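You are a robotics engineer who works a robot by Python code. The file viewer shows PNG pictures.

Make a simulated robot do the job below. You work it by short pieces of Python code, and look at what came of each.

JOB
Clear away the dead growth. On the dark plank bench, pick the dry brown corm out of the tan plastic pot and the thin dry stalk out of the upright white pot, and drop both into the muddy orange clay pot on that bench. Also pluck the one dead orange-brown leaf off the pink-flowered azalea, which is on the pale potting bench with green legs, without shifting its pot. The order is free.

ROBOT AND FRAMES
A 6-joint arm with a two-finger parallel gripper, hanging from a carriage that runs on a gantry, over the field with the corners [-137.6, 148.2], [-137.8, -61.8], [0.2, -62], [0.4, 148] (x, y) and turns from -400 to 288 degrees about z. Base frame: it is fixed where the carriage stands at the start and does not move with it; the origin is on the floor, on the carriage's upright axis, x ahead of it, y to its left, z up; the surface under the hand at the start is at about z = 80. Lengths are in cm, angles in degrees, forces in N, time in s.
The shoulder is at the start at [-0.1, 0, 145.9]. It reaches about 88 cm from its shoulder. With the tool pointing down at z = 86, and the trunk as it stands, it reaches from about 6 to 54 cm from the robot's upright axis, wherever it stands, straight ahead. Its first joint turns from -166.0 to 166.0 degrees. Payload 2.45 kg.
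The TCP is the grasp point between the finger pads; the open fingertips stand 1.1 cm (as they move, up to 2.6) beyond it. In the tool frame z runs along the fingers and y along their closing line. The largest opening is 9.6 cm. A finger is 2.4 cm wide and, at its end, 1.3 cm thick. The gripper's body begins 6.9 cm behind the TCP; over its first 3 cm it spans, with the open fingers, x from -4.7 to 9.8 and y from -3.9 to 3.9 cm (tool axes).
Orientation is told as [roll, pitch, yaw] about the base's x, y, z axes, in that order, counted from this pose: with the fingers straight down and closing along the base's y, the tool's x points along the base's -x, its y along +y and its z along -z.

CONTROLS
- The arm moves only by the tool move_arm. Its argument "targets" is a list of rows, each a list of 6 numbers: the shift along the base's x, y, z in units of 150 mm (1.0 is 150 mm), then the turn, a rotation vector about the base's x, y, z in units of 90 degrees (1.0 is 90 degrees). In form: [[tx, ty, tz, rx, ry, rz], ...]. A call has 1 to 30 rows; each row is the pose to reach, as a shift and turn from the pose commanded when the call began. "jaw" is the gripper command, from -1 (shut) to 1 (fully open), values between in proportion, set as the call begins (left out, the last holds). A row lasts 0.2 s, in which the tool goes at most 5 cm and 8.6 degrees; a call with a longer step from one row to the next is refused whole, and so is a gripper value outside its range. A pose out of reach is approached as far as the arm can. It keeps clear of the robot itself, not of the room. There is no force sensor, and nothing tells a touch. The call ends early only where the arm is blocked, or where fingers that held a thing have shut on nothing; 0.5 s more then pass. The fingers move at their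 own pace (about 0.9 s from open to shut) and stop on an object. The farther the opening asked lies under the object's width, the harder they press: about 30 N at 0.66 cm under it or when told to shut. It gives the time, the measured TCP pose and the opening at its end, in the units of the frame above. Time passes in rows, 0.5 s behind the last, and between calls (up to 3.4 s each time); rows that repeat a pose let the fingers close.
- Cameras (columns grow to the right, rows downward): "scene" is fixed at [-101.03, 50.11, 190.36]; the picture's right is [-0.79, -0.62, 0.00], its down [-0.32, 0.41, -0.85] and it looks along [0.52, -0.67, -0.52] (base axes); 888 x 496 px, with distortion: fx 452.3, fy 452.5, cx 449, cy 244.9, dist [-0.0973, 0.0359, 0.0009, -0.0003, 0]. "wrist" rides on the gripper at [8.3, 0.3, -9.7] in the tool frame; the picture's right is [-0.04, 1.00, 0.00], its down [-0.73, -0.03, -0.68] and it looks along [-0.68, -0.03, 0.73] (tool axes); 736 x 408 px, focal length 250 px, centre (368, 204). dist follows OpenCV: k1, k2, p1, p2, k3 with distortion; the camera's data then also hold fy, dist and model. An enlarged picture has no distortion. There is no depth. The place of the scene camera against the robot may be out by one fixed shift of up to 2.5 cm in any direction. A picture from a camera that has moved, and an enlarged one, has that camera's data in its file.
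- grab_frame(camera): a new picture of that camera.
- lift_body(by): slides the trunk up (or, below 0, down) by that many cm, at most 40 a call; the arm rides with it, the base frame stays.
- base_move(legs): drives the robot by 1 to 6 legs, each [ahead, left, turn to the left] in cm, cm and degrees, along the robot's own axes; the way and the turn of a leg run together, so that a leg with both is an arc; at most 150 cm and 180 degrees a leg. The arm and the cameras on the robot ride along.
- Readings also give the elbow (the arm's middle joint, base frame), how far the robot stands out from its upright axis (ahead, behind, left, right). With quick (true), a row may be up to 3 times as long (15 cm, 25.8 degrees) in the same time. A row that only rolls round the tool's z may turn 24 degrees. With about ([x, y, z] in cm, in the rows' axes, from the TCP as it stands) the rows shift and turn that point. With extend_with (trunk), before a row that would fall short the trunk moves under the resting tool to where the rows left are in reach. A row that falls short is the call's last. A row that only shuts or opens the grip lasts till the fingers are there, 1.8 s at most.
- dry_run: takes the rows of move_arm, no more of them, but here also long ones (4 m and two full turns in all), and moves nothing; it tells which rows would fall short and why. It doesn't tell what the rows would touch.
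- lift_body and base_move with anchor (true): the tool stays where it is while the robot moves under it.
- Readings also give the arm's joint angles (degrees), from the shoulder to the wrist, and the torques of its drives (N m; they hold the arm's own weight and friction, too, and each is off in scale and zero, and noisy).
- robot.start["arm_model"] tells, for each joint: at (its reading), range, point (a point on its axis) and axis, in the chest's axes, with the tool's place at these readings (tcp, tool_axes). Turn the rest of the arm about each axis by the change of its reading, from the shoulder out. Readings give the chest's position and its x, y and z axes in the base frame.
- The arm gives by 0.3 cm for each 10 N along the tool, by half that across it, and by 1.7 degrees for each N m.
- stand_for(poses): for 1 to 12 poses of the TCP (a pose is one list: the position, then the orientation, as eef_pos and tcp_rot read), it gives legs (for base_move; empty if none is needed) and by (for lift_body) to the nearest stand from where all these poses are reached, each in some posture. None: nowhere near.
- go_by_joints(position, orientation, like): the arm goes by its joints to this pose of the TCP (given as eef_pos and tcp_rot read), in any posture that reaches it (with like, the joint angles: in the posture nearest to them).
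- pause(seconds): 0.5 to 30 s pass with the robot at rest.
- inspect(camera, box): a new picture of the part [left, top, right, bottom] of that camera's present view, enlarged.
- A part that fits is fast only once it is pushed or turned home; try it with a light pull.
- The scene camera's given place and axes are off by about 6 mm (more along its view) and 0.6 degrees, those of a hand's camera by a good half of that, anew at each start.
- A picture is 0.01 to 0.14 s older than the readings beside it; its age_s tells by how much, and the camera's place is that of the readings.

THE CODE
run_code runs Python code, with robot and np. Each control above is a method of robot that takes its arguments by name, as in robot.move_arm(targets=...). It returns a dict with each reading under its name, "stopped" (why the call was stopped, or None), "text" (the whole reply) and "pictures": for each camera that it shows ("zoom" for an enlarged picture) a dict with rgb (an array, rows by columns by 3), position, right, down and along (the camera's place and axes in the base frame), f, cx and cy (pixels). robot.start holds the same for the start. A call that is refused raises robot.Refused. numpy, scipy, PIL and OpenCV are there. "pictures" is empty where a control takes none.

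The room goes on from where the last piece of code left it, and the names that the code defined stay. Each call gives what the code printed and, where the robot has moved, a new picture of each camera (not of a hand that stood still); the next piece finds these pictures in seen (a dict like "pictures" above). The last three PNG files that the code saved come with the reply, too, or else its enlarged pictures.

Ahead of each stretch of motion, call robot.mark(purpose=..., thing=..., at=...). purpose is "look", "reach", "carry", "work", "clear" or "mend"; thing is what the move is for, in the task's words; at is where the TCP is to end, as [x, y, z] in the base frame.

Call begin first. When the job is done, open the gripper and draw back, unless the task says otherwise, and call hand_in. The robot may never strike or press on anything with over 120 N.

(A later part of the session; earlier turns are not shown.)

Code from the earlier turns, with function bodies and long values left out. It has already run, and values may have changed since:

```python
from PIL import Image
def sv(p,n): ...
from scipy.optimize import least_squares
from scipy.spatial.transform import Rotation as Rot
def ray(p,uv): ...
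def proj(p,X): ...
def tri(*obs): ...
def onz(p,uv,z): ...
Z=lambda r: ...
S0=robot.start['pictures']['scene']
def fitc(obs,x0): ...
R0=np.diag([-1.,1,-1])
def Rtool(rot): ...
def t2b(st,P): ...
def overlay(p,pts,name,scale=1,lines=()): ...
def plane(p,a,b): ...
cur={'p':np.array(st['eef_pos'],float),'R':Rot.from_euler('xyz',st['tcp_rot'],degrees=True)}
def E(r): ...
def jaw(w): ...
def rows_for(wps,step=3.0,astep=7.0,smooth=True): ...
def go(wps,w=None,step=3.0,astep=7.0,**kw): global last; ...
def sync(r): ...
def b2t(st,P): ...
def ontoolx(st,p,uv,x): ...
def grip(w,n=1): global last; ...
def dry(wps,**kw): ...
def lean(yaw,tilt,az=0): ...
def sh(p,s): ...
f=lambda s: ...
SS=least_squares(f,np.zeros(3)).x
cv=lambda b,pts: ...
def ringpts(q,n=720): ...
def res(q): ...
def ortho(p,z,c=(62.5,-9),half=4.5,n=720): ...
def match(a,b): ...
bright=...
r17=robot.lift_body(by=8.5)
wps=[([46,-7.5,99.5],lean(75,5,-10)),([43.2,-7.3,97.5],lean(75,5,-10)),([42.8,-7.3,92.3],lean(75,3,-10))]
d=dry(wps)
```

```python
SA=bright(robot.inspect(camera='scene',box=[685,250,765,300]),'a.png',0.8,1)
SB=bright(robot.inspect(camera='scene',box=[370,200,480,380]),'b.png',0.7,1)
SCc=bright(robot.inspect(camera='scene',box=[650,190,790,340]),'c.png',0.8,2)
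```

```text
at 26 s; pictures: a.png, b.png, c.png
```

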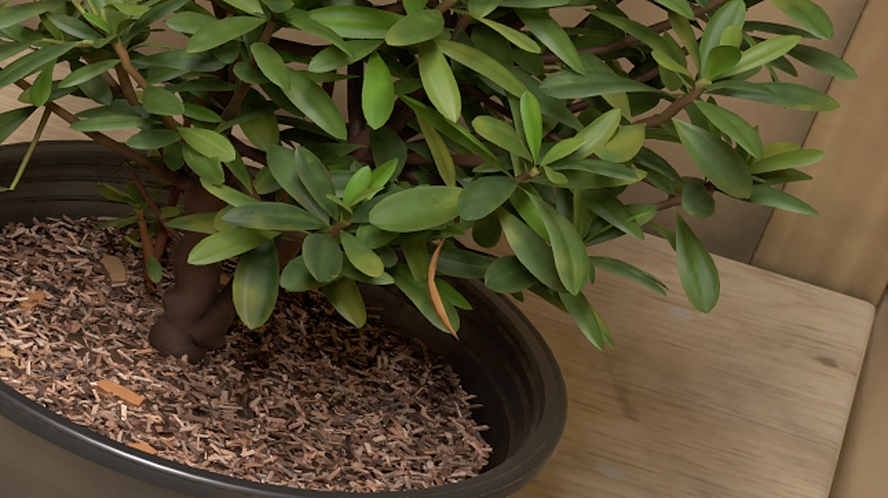

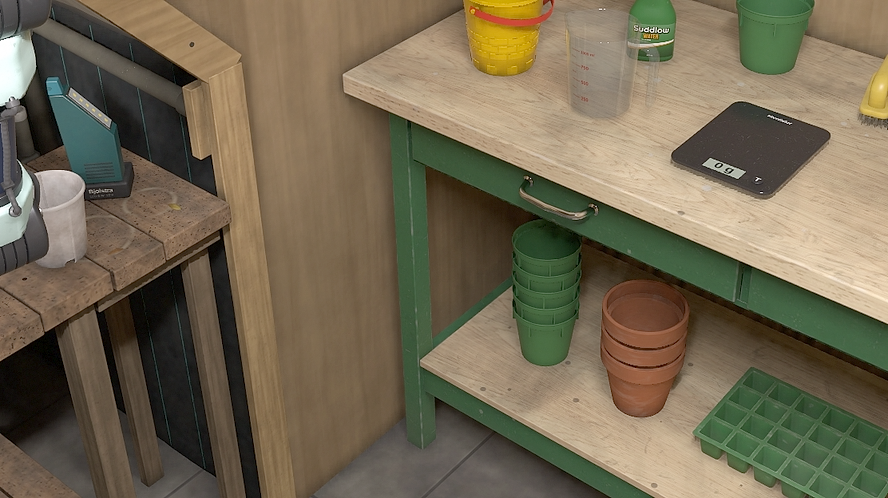

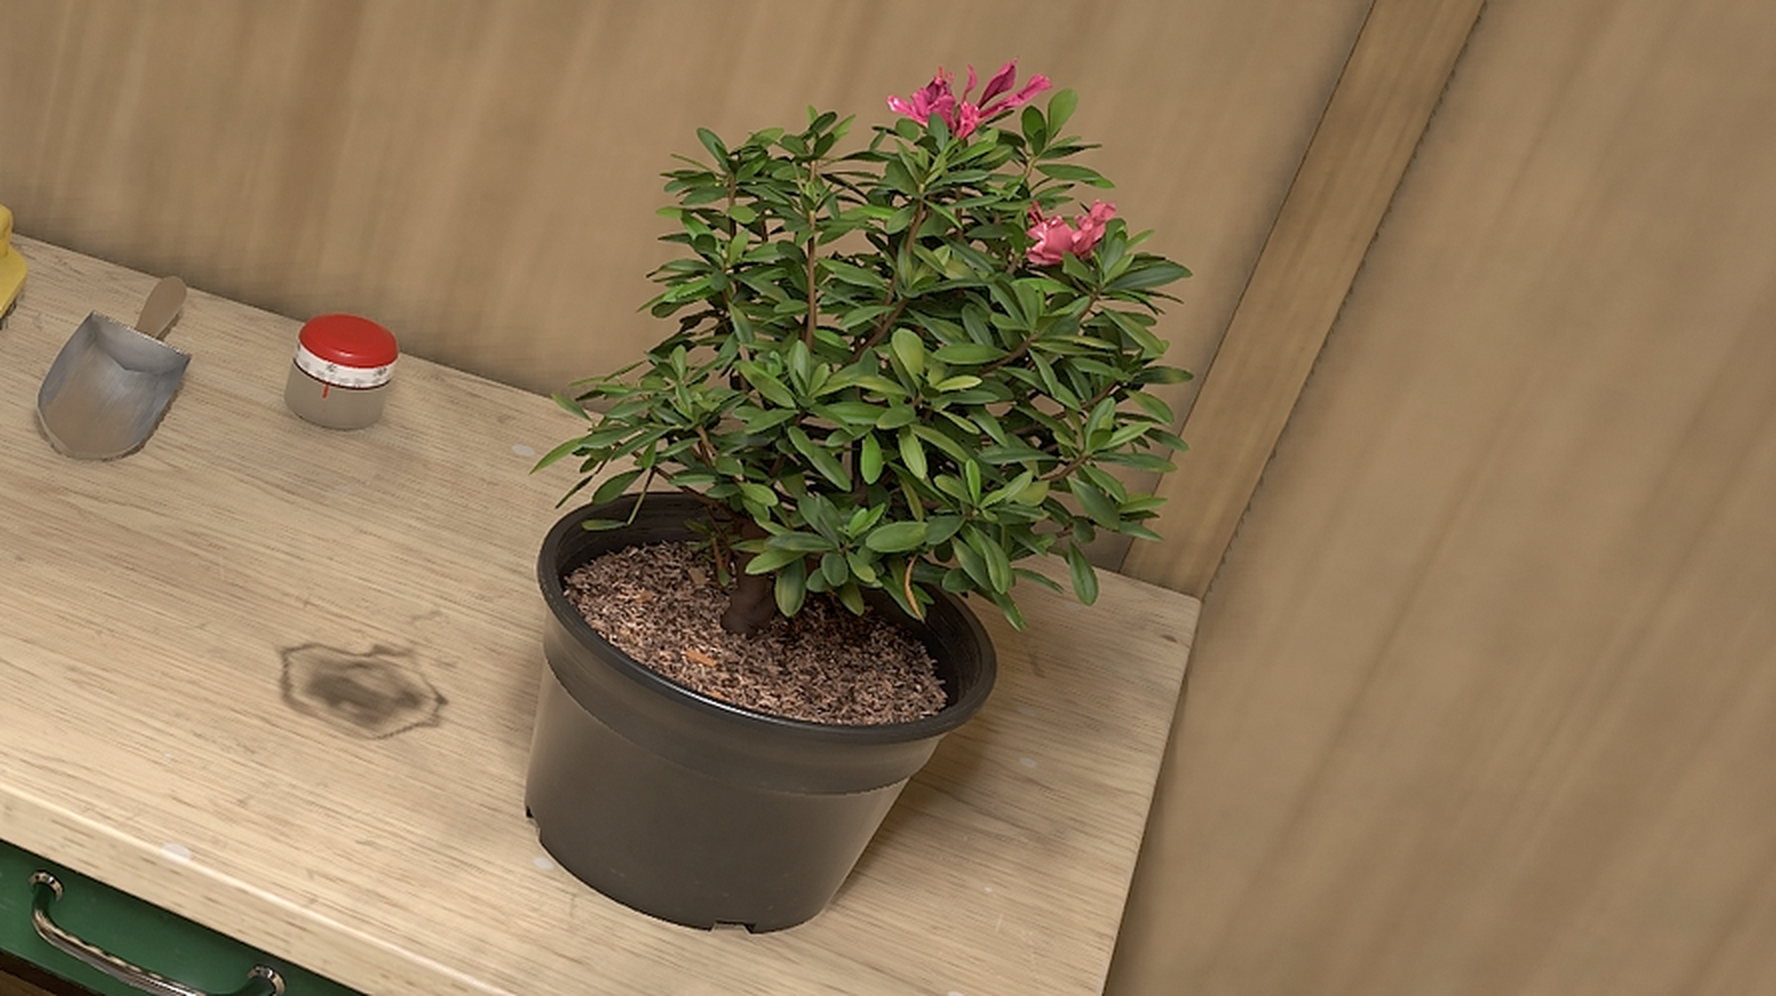

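```python
B=sh(SB,SS);Cc=sh(SCc,SS);S=sh(S0,SS)
F=onz(B,(421,448),0);print('leg foot',F)
o,d=ray(B,(408,122));t=(F[:2]-o[:2])@d[:2]/(d[:2]@d[:2]);print('leg top visible',o+d*t)
for H in (82,86,90):
    print(H,[onz(S,uv,H) for uv in[(388,227),(466,185),(766,280),(741,375)]])
    P=np.array([onz(Cc,(u/2,v/2),H) for u,v in[(527,805),(560,860),(620,902),(700,927),(780,928),(822,910)]])
    r=least_squares(lambda q:np.hypot(*(P[:,:2]-q[:2]).T)-q[2],[*P[:,:2].mean(0)+[0,-5],8]);c=r.x;print(' base',c)
    rim=[(538,565),(560,615),(640,682),(760,728),(870,744),(960,725),(997,670),(975,612),(570,515),(640,493)]
    def f(q):
        P=np.array([onz(Cc,(u/2,v/2),q[0]) for u,v in rim]);return np.hypot(*(P[:,:2]-c[:2]).T)-q[1]
    r=least_squares(f,[H+15,10]);print(' rim',r.x,np.abs(r.fun).max())
for z in (100,105,110,115,120): print(onz(sh(SA,SS),(433,285),z))
print(onz(S,(358,392),0),onz(S,(275,468),0),onz(S,(228,350),80),onz(S,(346,274),80))
```

```text
leg foot [ 27.22 -84.05   0.  ]
leg top visible [ 26.7  -84.54  78.7 ]
82 [array([ 43.17, -85.61,  82.  ]), array([  42.7 , -150.17,   82.  ]), array([-114.61, -151.35,   82.  ]), array([-114.61,  -85.57,   82.  ])]
 base [ -93.87 -105.67    8.  ]
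 rim [98.01 11.35] 0.20599363924926983
86 [array([ 37.9 , -80.65,  86.  ]), array([  37.45, -142.83,   86.  ]), array([-114.08, -143.97,   86.  ]), array([-114.08,  -80.62,   86.  ])]
 base [-94.1  -99.98   7.71]
 rim [101.42  10.93] 0.1984184280141985
90 [array([ 32.63, -75.7 ,  90.  ]), array([  32.19, -135.5 ,   90.  ]), array([-113.55, -136.6 ,   90.  ]), array([-113.55,  -75.66,   90.  ])]
 base [-94.33 -94.28   7.41]
 rim [104.83  10.51] 0.19084323494260858
[ -99.71 -109.44  100.  ]
[ -99.74 -100.7   105.  ]
[-99.77 -91.97 110.  ]
[-99.79 -83.23 115.  ]
[-99.82 -74.49 120.  ]
[ 37.46 -48.51   0.  ] [34.27  5.79  0.  ] [28.6   8.62 80.  ] [ 31.08 -47.66  80.  ]
at 26 s; pictures: none, as the robot has not moved
```

```python
Rl=lean(-90,75,-90);e=Rl.as_euler('xyz',degrees=True);print(e)
print(robot.stand_for(poses=[[-99.8,-90,111,*map(float,e)],[-99.8,-75,114,*map(float,e)]]))
e2=lean(180,75,180).as_euler('xyz',degrees=True)
print(robot.stand_for(poses=[[-190,0,111,*map(float,e2)]]))
print(robot.stand_for(poses=[[-205,0,111,*map(float,e2)],[-205,10,111,*map(float,e2)],[-205,-10,111,*map(float,e2)]]))
wps=[([42.8,-7.3,98.5],lean(70,6,-10)),([44,-4,106],lean(35,35,-5)),([46,0,116],lean(0,72,0))]
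d=dry(wps,astep=8)
```

```text
[ -0. -75. -90.]
{'stopped': None, 'text': 'legs: [[-67.5, -37.5, 0.0]]\nby: 0.0', 'legs': [[-67.5, -37.5, 0.0]], 'by': 0.0, 'pictures': {}}
{'stopped': None, 'text': 'legs: [[-120.0, 15.0, 0.0]]\nby: -20.0', 'legs': [[-120.0, 15.0, 0.0]], 'by': -20.0, 'pictures': {}}
{'stopped': None, 'text': 'legs: None\nby: None', 'legs': None, 'by': None, 'pictures': {}}
every row is in reach
at 26 s; pictures: scene, wrist
```

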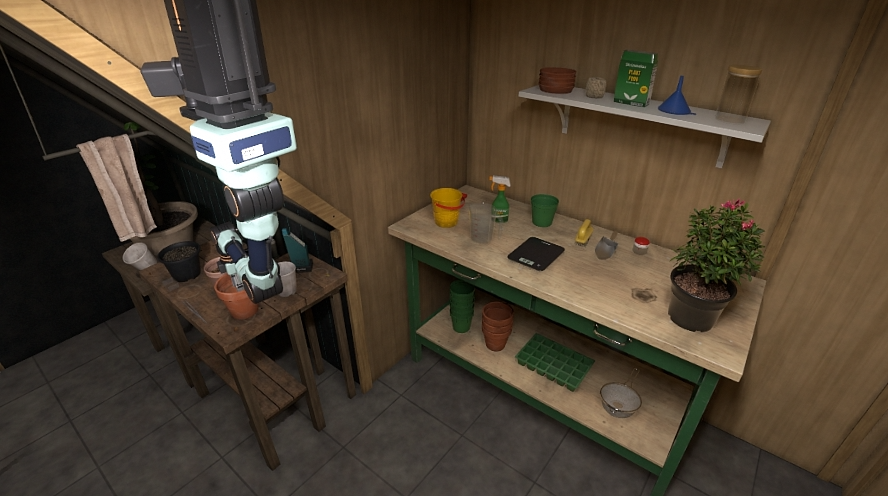

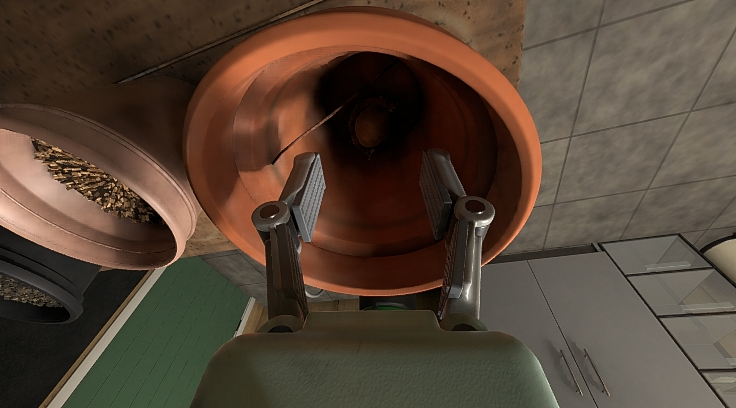

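```python
robot.mark(purpose='clear',thing='muddy orange clay pot',at=[46,0,116])
r20=go(wps,w=3.0,astep=8)
def leg(frm,to):
    h=np.radians(frm[2]);dx,dy=to[0]-frm[0],to[1]-frm[1]
    d=np.array([np.cos(h)*dx+np.sin(h)*dy,-np.sin(h)*dx+np.cos(h)*dy]);t=np.radians(to[2]-frm[2])
    if abs(t)<1e-3: return [float(d[0]),float(d[1]),0.0]
    M=np.array([[np.sin(t),np.cos(t)-1],[1-np.cos(t),np.sin(t)]])/t
    a=np.linalg.solve(M,d);return [float(a[0]),float(a[1]),float(to[2]-frm[2])]
if not r20['stopped'] and r20['eef_pos'][2]>114:
    robot.mark(purpose='reach',thing='dead orange-brown leaf',at=[-99.8,-71,116])
    L=leg(r20['robot x, y, heading'],[-55,-10,-45]);print(L)
    r21=robot.base_move(legs=[L]);print(r21['text']);sync(r21)
```

```text
time_s: 29.7
eef_pos: [45.94, 0.13, 116.18]
tcp_rot: [0.4, -72.1, -0.6]
gripper_width: 3.02
joint angles: [-0.4, -9.0, 0.0, 134.4, -0.7, -53.2, 0.7]
joint torques: [0.77, 4.36, 1.24, 9.15, 0.01, 2.2, -0.08]
elbow: [-1.97, 0.1, 108.15]
joints allow a turn about the tool's z of: [170.0, -170.0]
trunk travel left (down, up): [-55.2, 5.0]
robot x, y, heading: [0.09, -0.16, -0.1]
stands out: [48.9, 9.4, 9.4, 13.0]
chest position: [-0.18, -0.09, 143.84]
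chest axes: [[1.0, 0.0, 0.0], [0.0, 1.0, 0.0], [0.0, 0.0, 1.0]]
[-48.33182499768585, -31.001317100172802, -44.9]
time_s: 33.0
eef_pos: [-21.78, -41.46, 116.29]
tcp_rot: [0.2, -72.1, -44.8]
gripper_width: 3.02
joint angles: [-0.4, -9.0, 0.0, 134.4, -0.6, -53.3, 0.6]
joint torques: [-0.04, 5.72, 0.41, 10.3, -0.08, 1.98, -0.1]
elbow: [-56.42, -8.28, 108.22]
trunk travel left (down, up): [-55.2, 5.0]
robot x, y, heading: [-54.49, -9.38, -44.7]
stands out: [48.9, 9.4, 9.4, 13.0]
chest position: [-54.88, -9.34, 143.81]
chest axes: [[0.7138, -0.7004, 0.0], [0.7004, 0.7138, 0.0001], [-0.0001, 0.0, 1.0]]
at 33 s; pictures: scene, wrist
```

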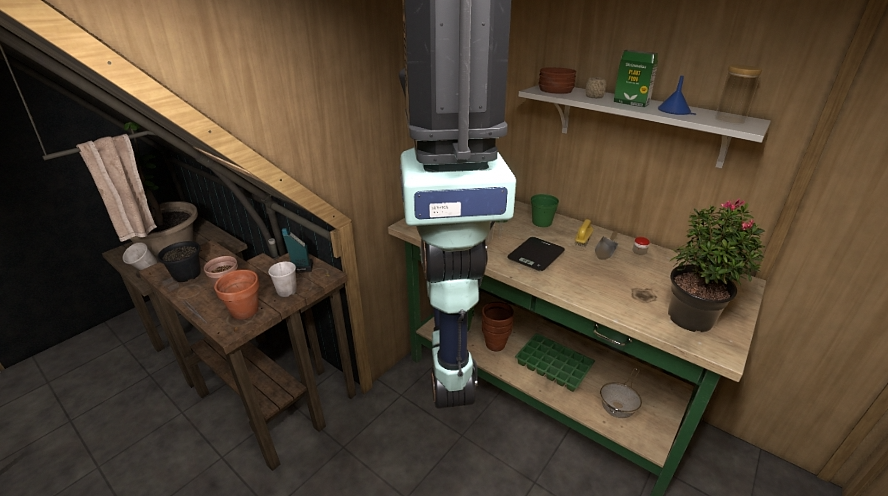

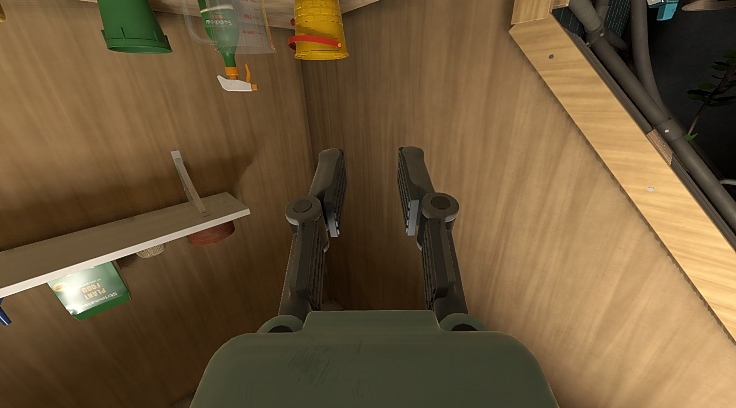

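```python
W21=seen['wrist']
print('nozzle',tri((W21,(256,88)),(S,(490,179))))
print('green rim',tri((W21,(139,46)),(S,(544.5,200))))
print('bucket rim',tri((W21,(322,54)),(S,(446,194))))
X=tri((W21,(139,46)),(S,(544.5,200)))[0]
o,d=ray(S,(542.5,221));t=(X[:2]-o[:2])@d[:2]/(d[:2]@d[:2]);print('base',o+d*t)
X=tri((W21,(322,54)),(S,(446,194)))[0]
o,d=ray(S,(446,221));t=(X[:2]-o[:2])@d[:2]/(d[:2]@d[:2]);print('base',o+d*t)
```

```text
nozzle (array([   2.29, -111.4 ,  109.87]), [np.float64(0.6), np.float64(0.6)])
green rim (array([ -18.32, -127.98,   99.1 ]), [np.float64(0.18), np.float64(0.18)])
bucket rim (array([ 17.69, -99.05, 102.25]), [np.float64(0.34), np.float64(0.34)])
base [ -18.64 -128.12   87.85]
base [ 17.46 -99.24  88.09]
at 33 s; pictures: none, as the robot has not moved
```

```python
robot.mark(purpose='reach',thing='dead orange-brown leaf',at=[-99.8,-68,116])
L=leg(r21['robot x, y, heading'],[-100,-22,-90]);print(L)
r22=robot.base_move(legs=[L]);print(r22['text']);sync(r22)
L1=bright(robot.inspect(camera='wrist',box=[220,0,520,170]),'m.png',0.7,2)
```

```text
[-6.035232012233419, -48.10312850696631, -45.3]
time_s: 36.0
eef_pos: [-101.38, -68.51, 116.15]
tcp_rot: [0.2, -72.1, -90.4]
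gripper_width: 3.02
joint angles: [-0.4, -9.0, 0.0, 134.4, -0.6, -53.3, 0.6]
joint torques: [-0.25, 4.89, 0.84, 8.91, -0.1, 2.03, 0.13]
elbow: [-101.47, -20.67, 108.44]
trunk travel left (down, up): [-55.2, 5.0]
robot x, y, heading: [-101.61, -22.15, -90.2]
stands out: [48.9, 9.4, 9.4, 13.0]
chest position: [-101.56, -22.53, 143.88]
chest axes: [[-0.0009, -1.0, 0.0], [1.0, -0.0009, 0.0], [0.0, 0.0, 1.0]]
at 36 s; pictures: scene, wrist, m.png
```

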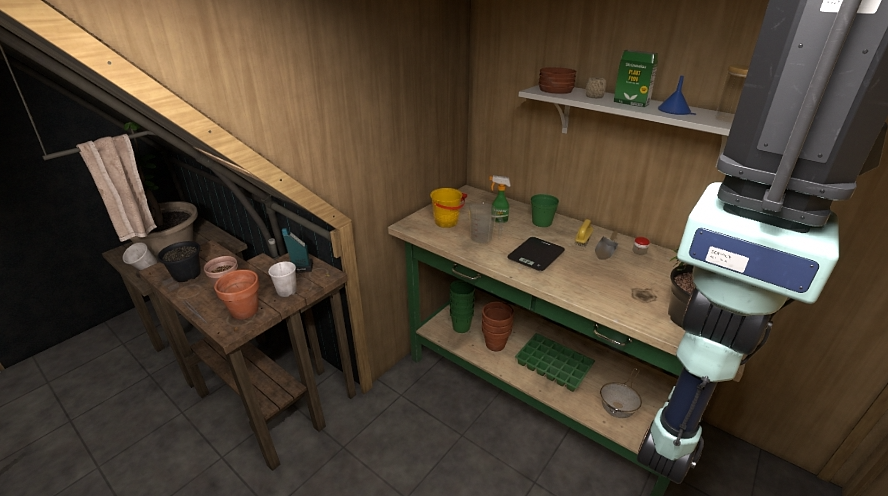

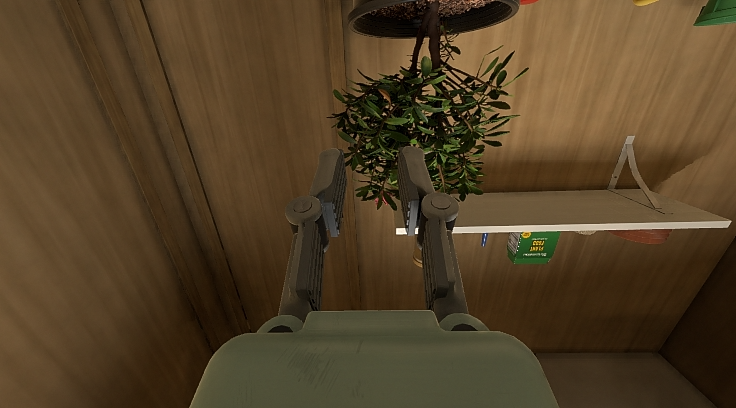

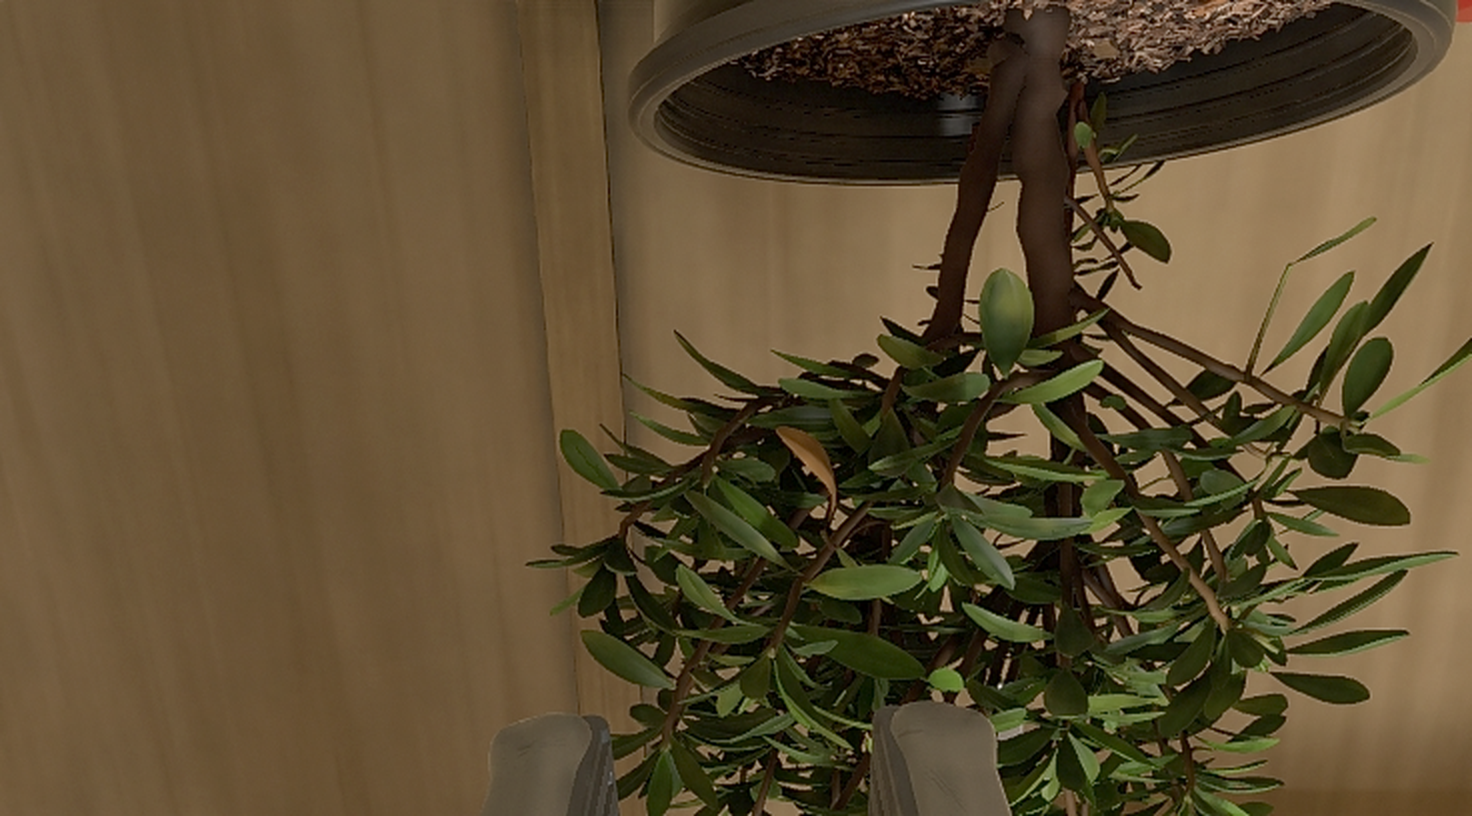

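```python
L2=bright(robot.inspect(camera='wrist',box=[340,70,440,126]),'m.png',0.7,2)
SAs=sh(SA,SS)
for n,a,b in [('tip',(777,429),(458,338)),('stem',(830,522),(444,239)),('mid',(816,460),(433,287)),('green big tip',(807,585),(461,192)),('green big base',(925,577),(368,218)),('hang tip',(1004,268),(252,328)),('node',(775,650),(525,176)),('node2',(945,520),(337,228)),('g1 tip',(686,492),(575,294))]:
    print(n,tri((L1,(a[0]/2,a[1]/2)),(SAs,b)))
print(fitc([(L1,[(315,50),(330,78),(420,92),(500,91),(600,76),(700,43),(727,12)]),(Cc,[(u/2,v/2) for u,v in rim])],[-94,-97,103,11]))
print(L1['position'])
```

```text
tip (array([-100.6 ,  -86.6 ,  111.56]), [np.float64(0.31), np.float64(0.31)])
stem (array([-99.29, -88.34, 113.7 ]), [np.float64(0.3), np.float64(0.3)])
mid (array([-99.57, -87.84, 112.27]), [np.float64(0.23), np.float64(0.23)])
green big tip (array([-99.55, -88.86, 115.19]), [np.float64(0.01), np.float64(0.01)])
green big base (array([-97.26, -86.06, 114.84]), [np.float64(0.31), np.float64(0.31)])
hang tip (array([-95.38, -88.09, 108.57]), [np.float64(0.29), np.float64(0.29)])
node (array([-100.67,  -88.26,  116.68]), [np.float64(0.25), np.float64(0.25)])
node2 (array([-96.64, -86.95, 113.68]), [np.float64(0.24), np.float64(0.24)])
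g1 tip (array([-102.91,  -89.13,  112.88]), [np.float64(0.39), np.float64(0.39)])
(array([-94.12, -95.13, 104.3 ,  10.44]), array([-0.46, -0.75, -0.29,  0.53,  0.01, -0.33,  0.07, -0.13, -0.14,
        0.16,  0.18,  0.33,  0.19,  0.12,  0.45, -0.13,  0.2 ]))
[-101.    -56.9   111.33]
at 36 s; pictures: m.png
```

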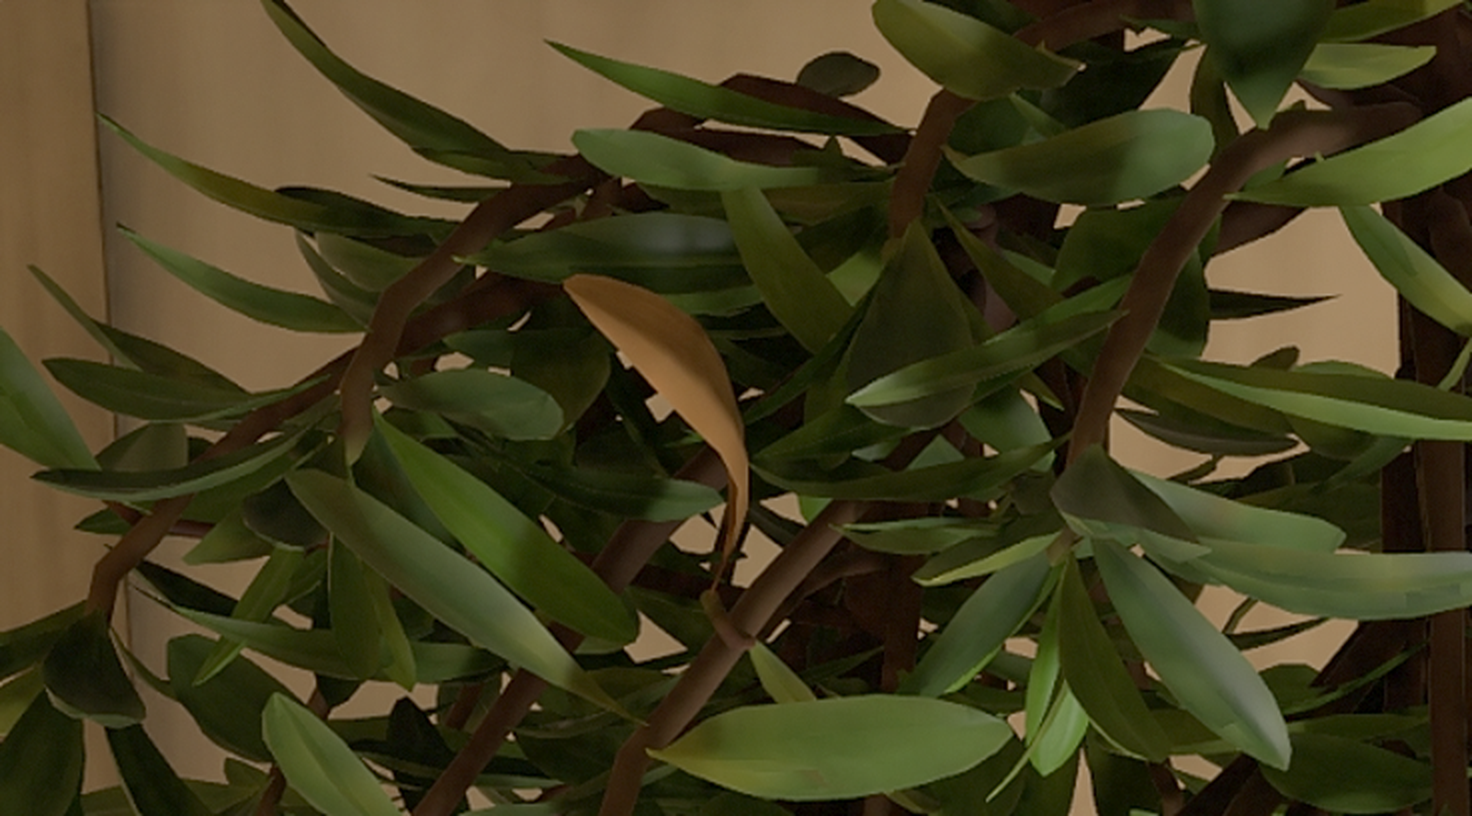

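```python
def Rleaf(tilt,roll,az=-88.5):
    Rb=lean(az,tilt,az);zt=(Rb.as_matrix()@R0)[:,2]
    return Rot.from_rotvec(zt*roll,degrees=True)*Rb
for s in(33,-33): print(s,(Rleaf(82,s).as_matrix()@R0).T)
Rl=[Rleaf(82,s) for s in(33,-33) if (Rleaf(82,s).as_matrix()@R0)[0,0]<0][0];T=Rl.as_matrix()@R0
Gp=np.array([-99.8,-87.5,112.1])
Pg=Gp-T@np.array([-0.3,0,1.8]);Pp=Pg-5.5*T[:,2];print(Pg,Pp)
robot.mark(purpose='reach',thing='dead orange-brown leaf',at=[float(a) for a in Pg])
wps=[(Pp,Rl)];d=dry(wps,step=2.5)
if 'every row' in d['text']:
    r23=go(wps,w=2.4,step=2.5)
    L3=bright(robot.inspect(camera='wrist',box=[280,70,460,170]),'m.png',0.7,2)
```

```text
33 [[ 0.54  0.13 -0.83]
 [ 0.84 -0.05  0.54]
 [ 0.03 -0.99 -0.14]]
-33 [[-0.55  0.1  -0.83]
 [ 0.84  0.1  -0.54]
 [ 0.03 -0.99 -0.14]]
[-100.01  -85.69  112.1 ] [-100.15  -80.24  112.87]
every row is in reach
time_s: 37.6
eef_pos: [-100.31, -80.29, 112.86]
tcp_rot: [-75.1, -56.2, -11.1]
gripper_width: 2.37
joint angles: [-1.3, 4.1, 0.0, 106.6, 0.2, -28.9, -33.2]
joint torques: [-0.32, 7.97, 1.13, 10.62, -0.14, 2.04, 0.03]
elbow: [-101.19, -28.69, 108.84]
joints allow a turn about the tool's z of: [200.0, -140.0]
trunk travel left (down, up): [-55.2, 5.0]
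robot x, y, heading: [-101.64, -22.15, -90.2]
stands out: [60.8, 9.4, 9.4, 13.0]
chest position: [-101.59, -22.53, 143.88]
chest axes: [[-0.0012, -1.0, 0.0], [1.0, -0.0012, 0.0], [0.0, 0.0, 1.0]]
at 38 s; pictures: scene, wrist, m.png
```

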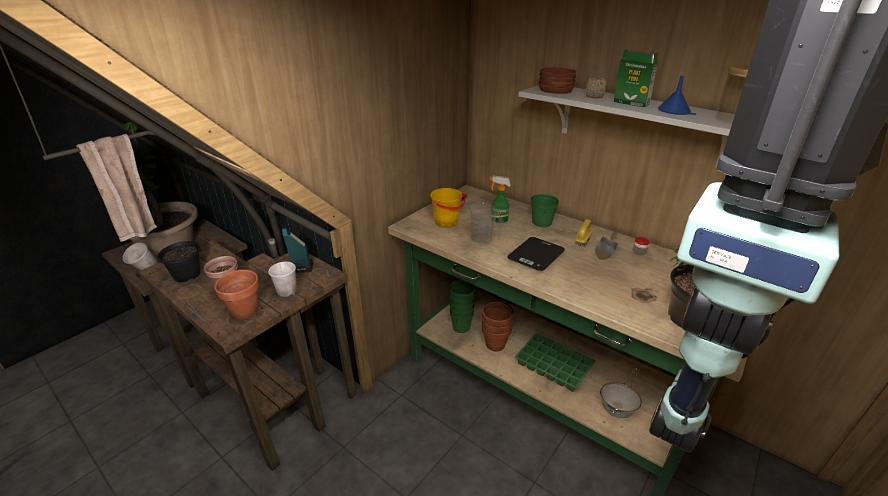

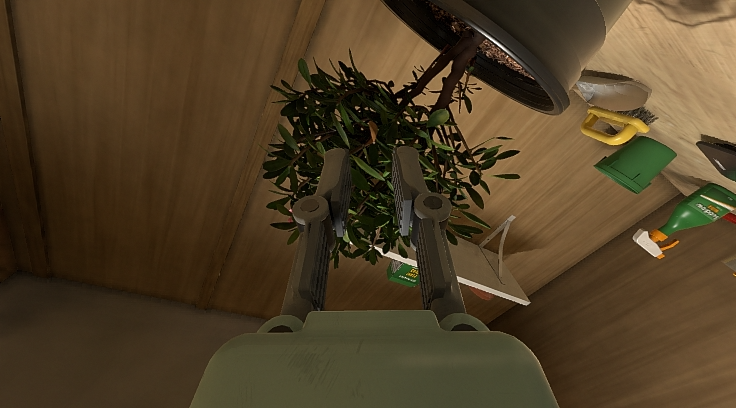

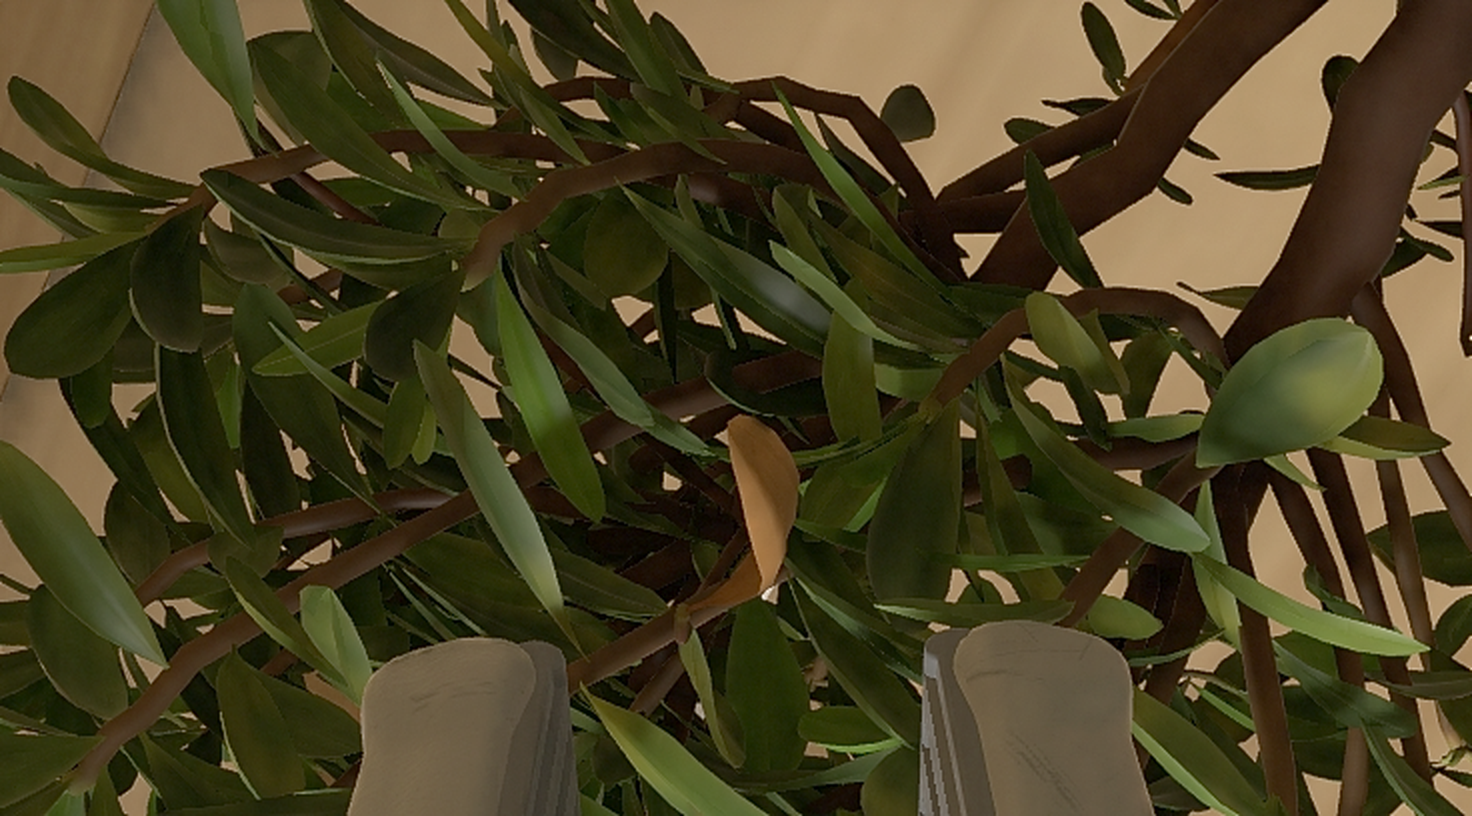

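```python
h=lambda a:(a[0]/2,a[1]/2)
pts={}
for n,a,b,c in [('tip',(567,282),(733,421),(458,338)),('stem',(712,592),(686,609),(444,239)),('twig',(742,642),(683,640),None),('mid',(690,370),(773,505),(438,305)),('bend',(738,490),(768,570),(431,272)),('g1 tip',(288,474),(415,342),(575,294)),('g2 tip',(632,642),(598,520),None),('g3 tip',(722,495),(712,455),None),('big base',(648,752),(583,686),None),('g4 tip',(850,402),(1205,548),None),('g5 tip',(833,528),(875,607),None)]:
    X=tri((L2,h(a)),(L3,h(b)));pts[n]=X[0]
    print(n,X,b2t(r23,X[0]), tri((L2,h(a)),(L3,h(b)),(SAs,c)) if c else '')
```

```text
tip (array([-100.2 ,  -88.01,  111.48]), [np.float64(0.1), np.float64(0.1)]) [[0.26 0.08 7.84]] (array([-100.53,  -86.97,  111.36]), [np.float64(0.3), np.float64(0.23), np.float64(0.38)])
stem (array([-98.96, -90.51, 114.01]), [np.float64(0.07), np.float64(0.07)]) [[-2.78 -0.48  9.98]] (array([-99.37, -88.73, 113.62]), [np.float64(0.38), np.float64(0.23), np.float64(0.24)])
twig (array([-98.68, -90.94, 114.47]), [np.float64(0.06), np.float64(0.06)]) [[-3.37 -0.54 10.35]] 
mid (array([-99.22, -88.89, 112.18]), [np.float64(0.08), np.float64(0.08)]) [[-0.95  0.44  8.63]] (array([-99.67, -87.45, 111.97]), [np.float64(0.39), np.float64(0.24), np.float64(0.43)])
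bend (array([-98.71, -89.75, 113.07]), [np.float64(0.17), np.float64(0.17)]) [[-2.06  0.3   9.37]] (array([-99.23, -87.97, 112.75]), [np.float64(0.44), np.float64(0.33), np.float64(0.38)])
g1 tip (array([-102.61,  -90.88,  112.96]), [np.float64(0.03), np.float64(0.03)]) [[ 0.04 -3.02 10.41]] (array([-102.87,  -89.48,  112.72]), [np.float64(0.35), np.float64(0.21), np.float64(0.44)])
g2 tip (array([-99.5 , -94.02, 114.7 ]), [np.float64(0.1), np.float64(0.1)]) [[-3.44 -1.65 13.34]] 
g3 tip (array([-98.61, -94.31, 113.43]), [np.float64(0.1), np.float64(0.1)]) [[-2.9  -0.25 13.83]] 
big base (array([-99.52, -90.48, 115.3 ]), [np.float64(0.08), np.float64(0.08)]) [[-3.55 -1.65  9.76]] 
g4 tip (array([-98.  , -84.11, 110.98]), [np.float64(1.44), np.float64(1.44)]) [[-0.11  2.57  4.1 ]] 
g5 tip (array([-97.75, -89.64, 113.12]), [np.float64(0.5), np.float64(0.5)]) [[-2.62  1.09  9.27]]
at 38 s; pictures: none, as the robot has not moved
```

```python
T=cur['R'].as_matrix()@R0
Pg=cur['p']+T@np.array([-0.4,0.27,6.8]);print(Pg)
robot.mark(purpose='reach',thing='dead orange-brown leaf',at=[float(a) for a in Pg])
wps=[(Pg,cur['R'])];d=dry(wps,step=1.5)
if 'every row' in d['text']:
    r24=go(wps,w=1.9,step=1.5)
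    L4=bright(robot.inspect(camera='wrist',box=[280,120,460,220]),'m.png',0.65,2)
```

```text
[-99.53 -86.99 112.11]
every row is in reach
time_s: 39.2
eef_pos: [-99.56, -86.82, 112.24]
tcp_rot: [-75.2, -56.1, -11.0]
gripper_width: 2.01
joint angles: [-2.0, 14.3, 0.0, 91.9, -1.3, -24.4, -31.7]
joint torques: [-1.57, 12.1, 0.93, 9.74, 0.17, 1.94, 0.02]
elbow: [-100.89, -34.82, 110.19]
joints allow a turn about the tool's z of: [200.0, -140.0]
trunk travel left (down, up): [-55.2, 5.0]
robot x, y, heading: [-101.65, -22.15, -90.2]
stands out: [67.3, 9.4, 9.4, 13.0]
chest position: [-101.61, -22.48, 143.83]
chest axes: [[-0.0013, -1.0, -0.0005], [1.0, -0.0013, -0.0003], [0.0003, -0.0005, 1.0]]
at 39 s; pictures: scene, wrist, m.png
```

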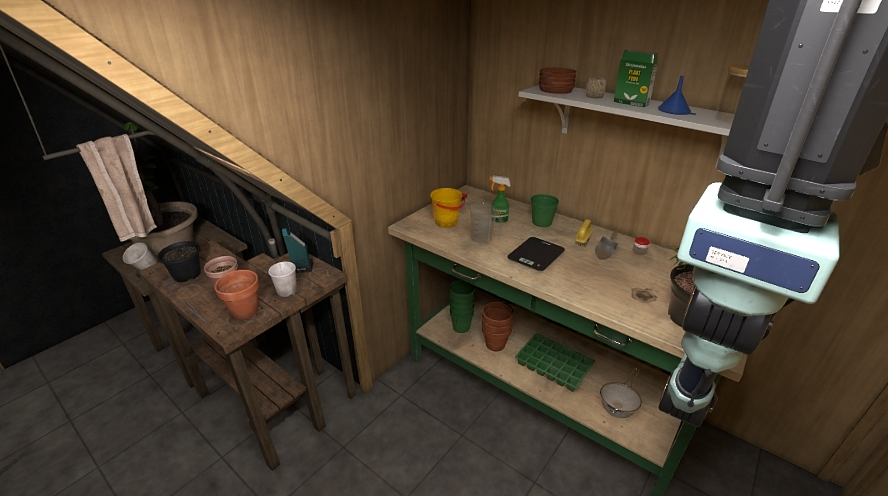

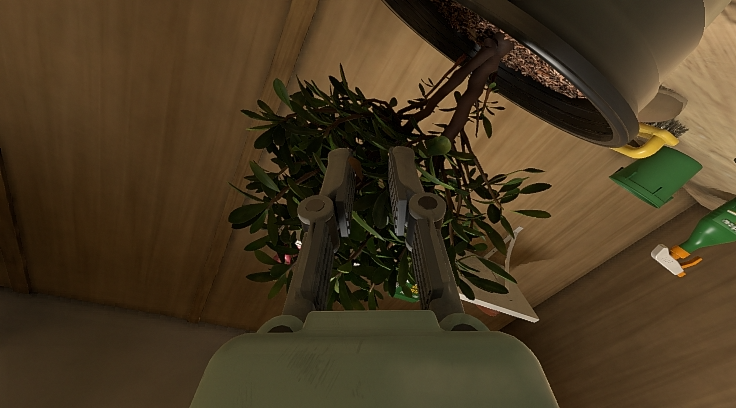

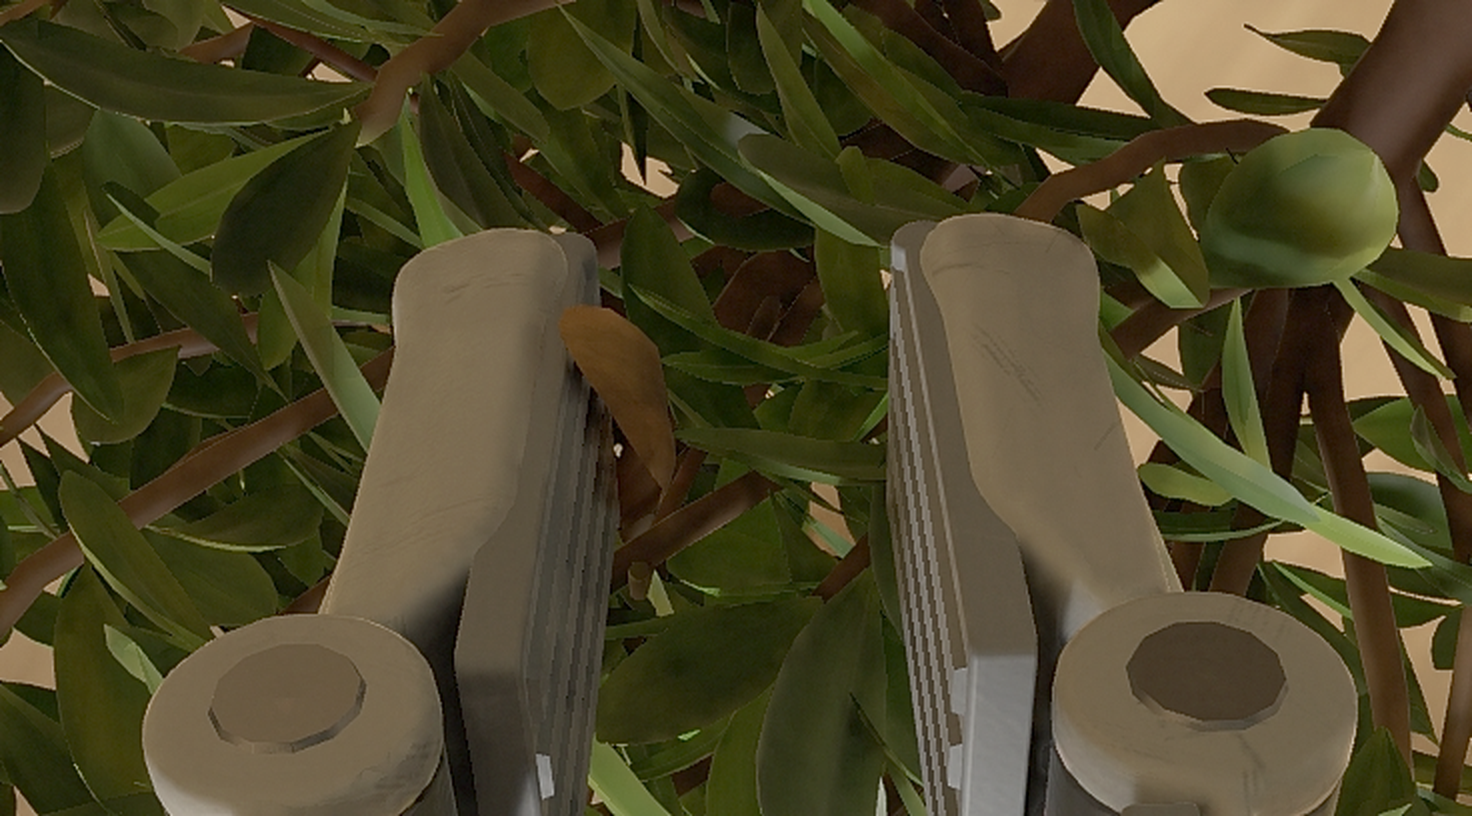

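```python
W23=r23['pictures']['wrist'];W24=seen['wrist'];W22=r22['pictures']['wrist']
for n,uv in [('tip',(560,322)),('mid',(632,400)),('bend',(660,490)),('twig',(637,592)),('g1 tip',(269,263)),('g5 tip',(675,434))]:
    print(n,proj(L4,pts[n])[0]*2,uv,b2t(r24,pts[n]))
ms=match(W23,W24)
for a,b in ms:
    X,e=tri((W23,a),(W24,b))
    if np.hypot(a[0]-b[0],a[1]-b[1])>1.5: print(np.array(a),np.array(b),X,e[0])
Image.fromarray(((np.vstack([W23['rgb'][:260,340:],W24['rgb'][:260,340:]])/255.)**0.6*255).astype('uint8')).resize((1188,1560),Image.LANCZOS).save('w.png')
```

```text
Traceback (most recent call last):
  File "code40", line 2, in <module>
    W23=r23['pictures']['wrist'];W24=seen['wrist'];W22=r22['pictures']['wrist']
        ~~~~~~~~~~~~~~~^^^^^^^^^
KeyError: 'wrist'
at 39 s; pictures: none, as the robot has not moved
```

```python
W24=seen['wrist']
for n,uv in [('tip',(560,322)),('mid',(632,400)),('bend',(660,490)),('twig',(637,592)),('g1 tip',(269,263)),('g5 tip',(675,434))]:
    print(n,proj(L4,pts[n])[0]*2,uv,b2t(r24,pts[n]))
X=tri((L1,h((1003,378))),(L3,h((1197,465))));print('hang base',X,proj(L4,X[0])*2)
X=tri((L2,h((352,455))),(L3,h((468,285))));print('left node',X,proj(L4,X[0])*2,(362,140))
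a=np.linspace(0,2*np.pi,60)
rimL=[(315,50),(330,78),(420,92),(500,91),(600,76),(700,43),(727,12)]
print(fitc([(L1,rimL),(W24,[(390,8),(440,50),(500,92),(570,133),(620,147),(638,130)])],[-94,-97,103,11]))
overlay(W24,[],'w.png',2,[np.stack([-94.2+10.7*np.cos(a),-97+10.7*np.sin(a),103.3+0*a],1)])
L5=bright(robot.inspect(camera='wrist',box=[320,140,430,200]),'m.png',0.5,2)
```

```text
tip [690.66 383.37] (560, 322) [[ 0.85 -0.24  1.27]]
mid [751.   460.89] (632, 400) [[-0.36  0.12  2.06]]
bend [735.1  520.75] (660, 490) [[-1.47 -0.03  2.8 ]]
twig [641.11 573.95] (637, 592) [[-2.77 -0.87  3.78]]
g1 tip [279.47 225.17] (269, 263) [[ 0.64 -3.34  3.84]]
g5 tip [838.64 581.19] (675, 434) [[-2.03  0.77  2.7 ]]
hang base (array([-94.03, -92.68, 110.46]), [np.float64(0.16), np.float64(0.16)]) [[1288.13  334.08]]
left node (array([-102.11,  -93.75,  112.93]), [np.float64(0.08), np.float64(0.08)]) [[361.41 112.4 ]] (362, 140)
(array([ -92.04, -101.79,  102.76,   12.97]), array([-0.72,  0.04,  1.17,  1.96,  0.58, -1.22, -1.58, -0.87, -1.42,
       -0.89,  1.1 ,  0.61,  1.25]))
at 39 s; pictures: w.png, m.png
```

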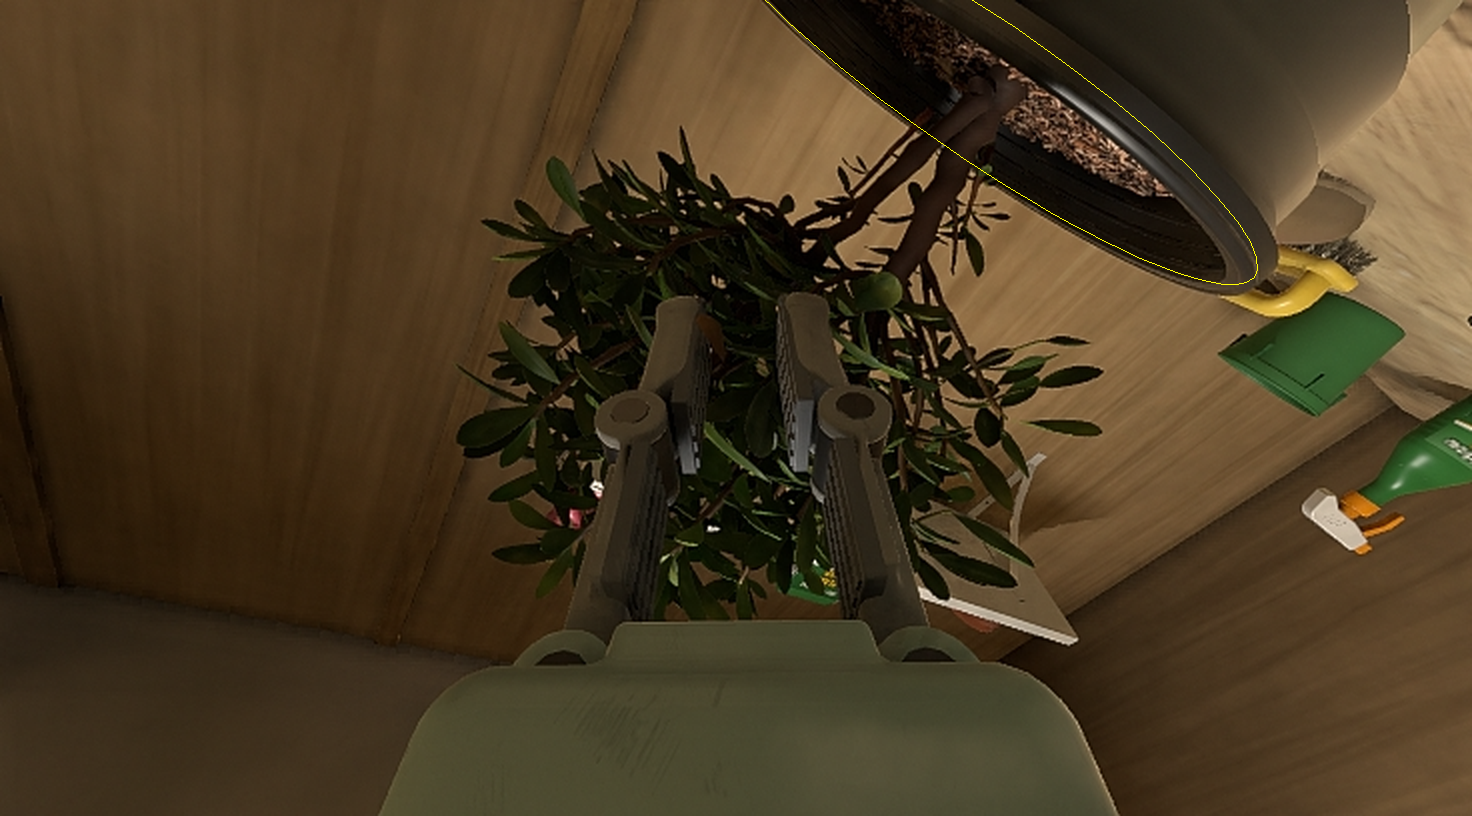

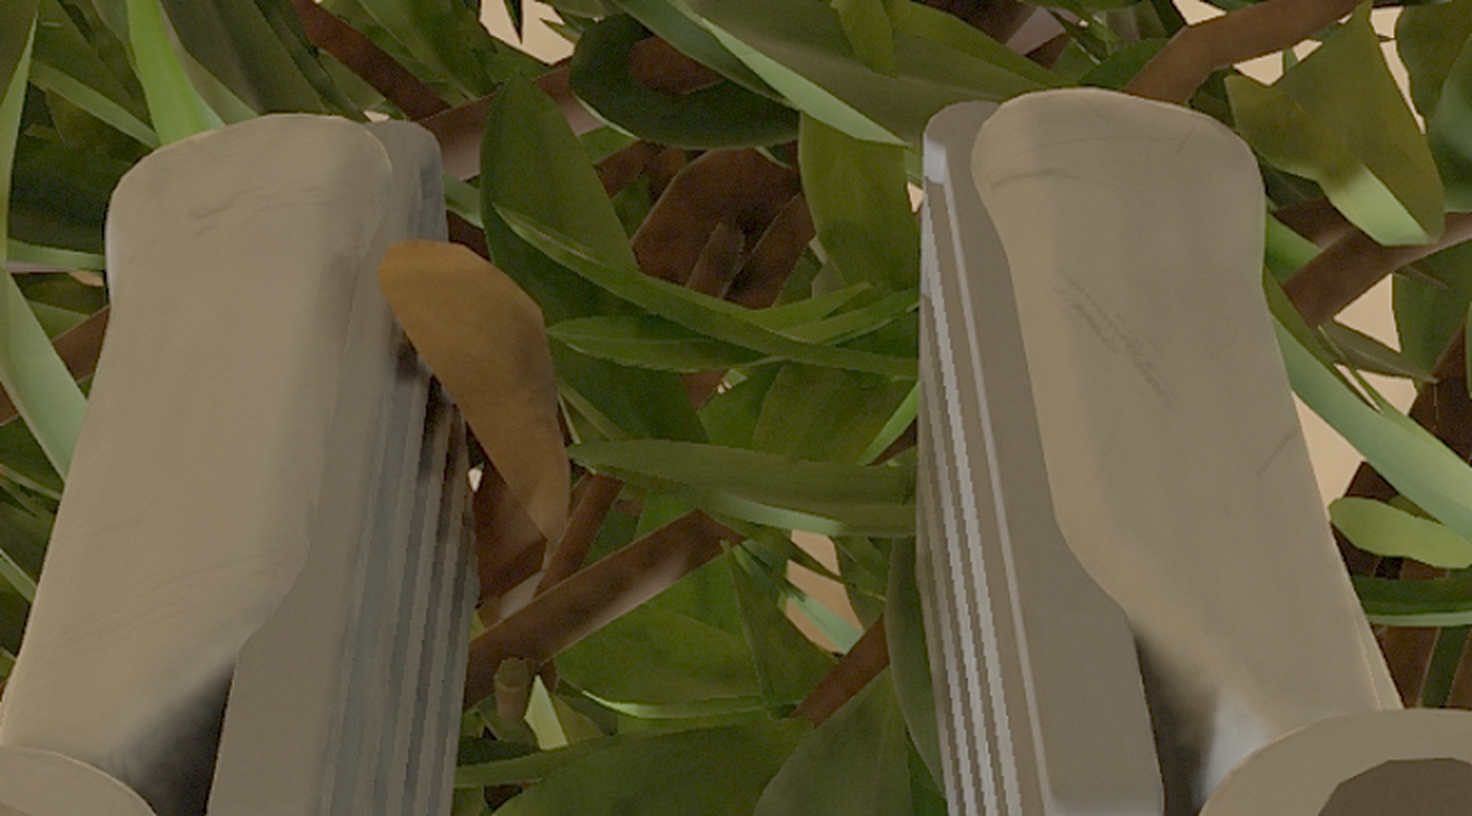

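```python
r25=grip(0)
L6=bright(robot.inspect(camera='wrist',box=[280,120,460,220]),'m.png',0.6,2)
```

```text
time_s: 40.4
eef_pos: [-99.63, -86.86, 112.24]
tcp_rot: [-75.2, -56.3, -10.8]
gripper_width: 0.27
joint angles: [-1.9, 14.4, 0.0, 91.8, -0.6, -24.4, -32.3]
joint torques: [-0.66, 11.54, 1.14, 10.28, 0.11, 2.08, -0.03]
elbow: [-100.89, -34.82, 110.19]
joints allow a turn about the tool's z of: [200.0, -140.0]
trunk travel left (down, up): [-55.2, 5.0]
robot x, y, heading: [-101.64, -22.15, -90.2]
stands out: [67.2, 9.4, 9.4, 13.0]
chest position: [-101.6, -22.5, 143.83]
chest axes: [[-0.0012, -1.0, -0.0003], [1.0, -0.0012, -0.0002], [0.0002, -0.0003, 1.0]]
at 40 s; pictures: scene, wrist, m.png
```

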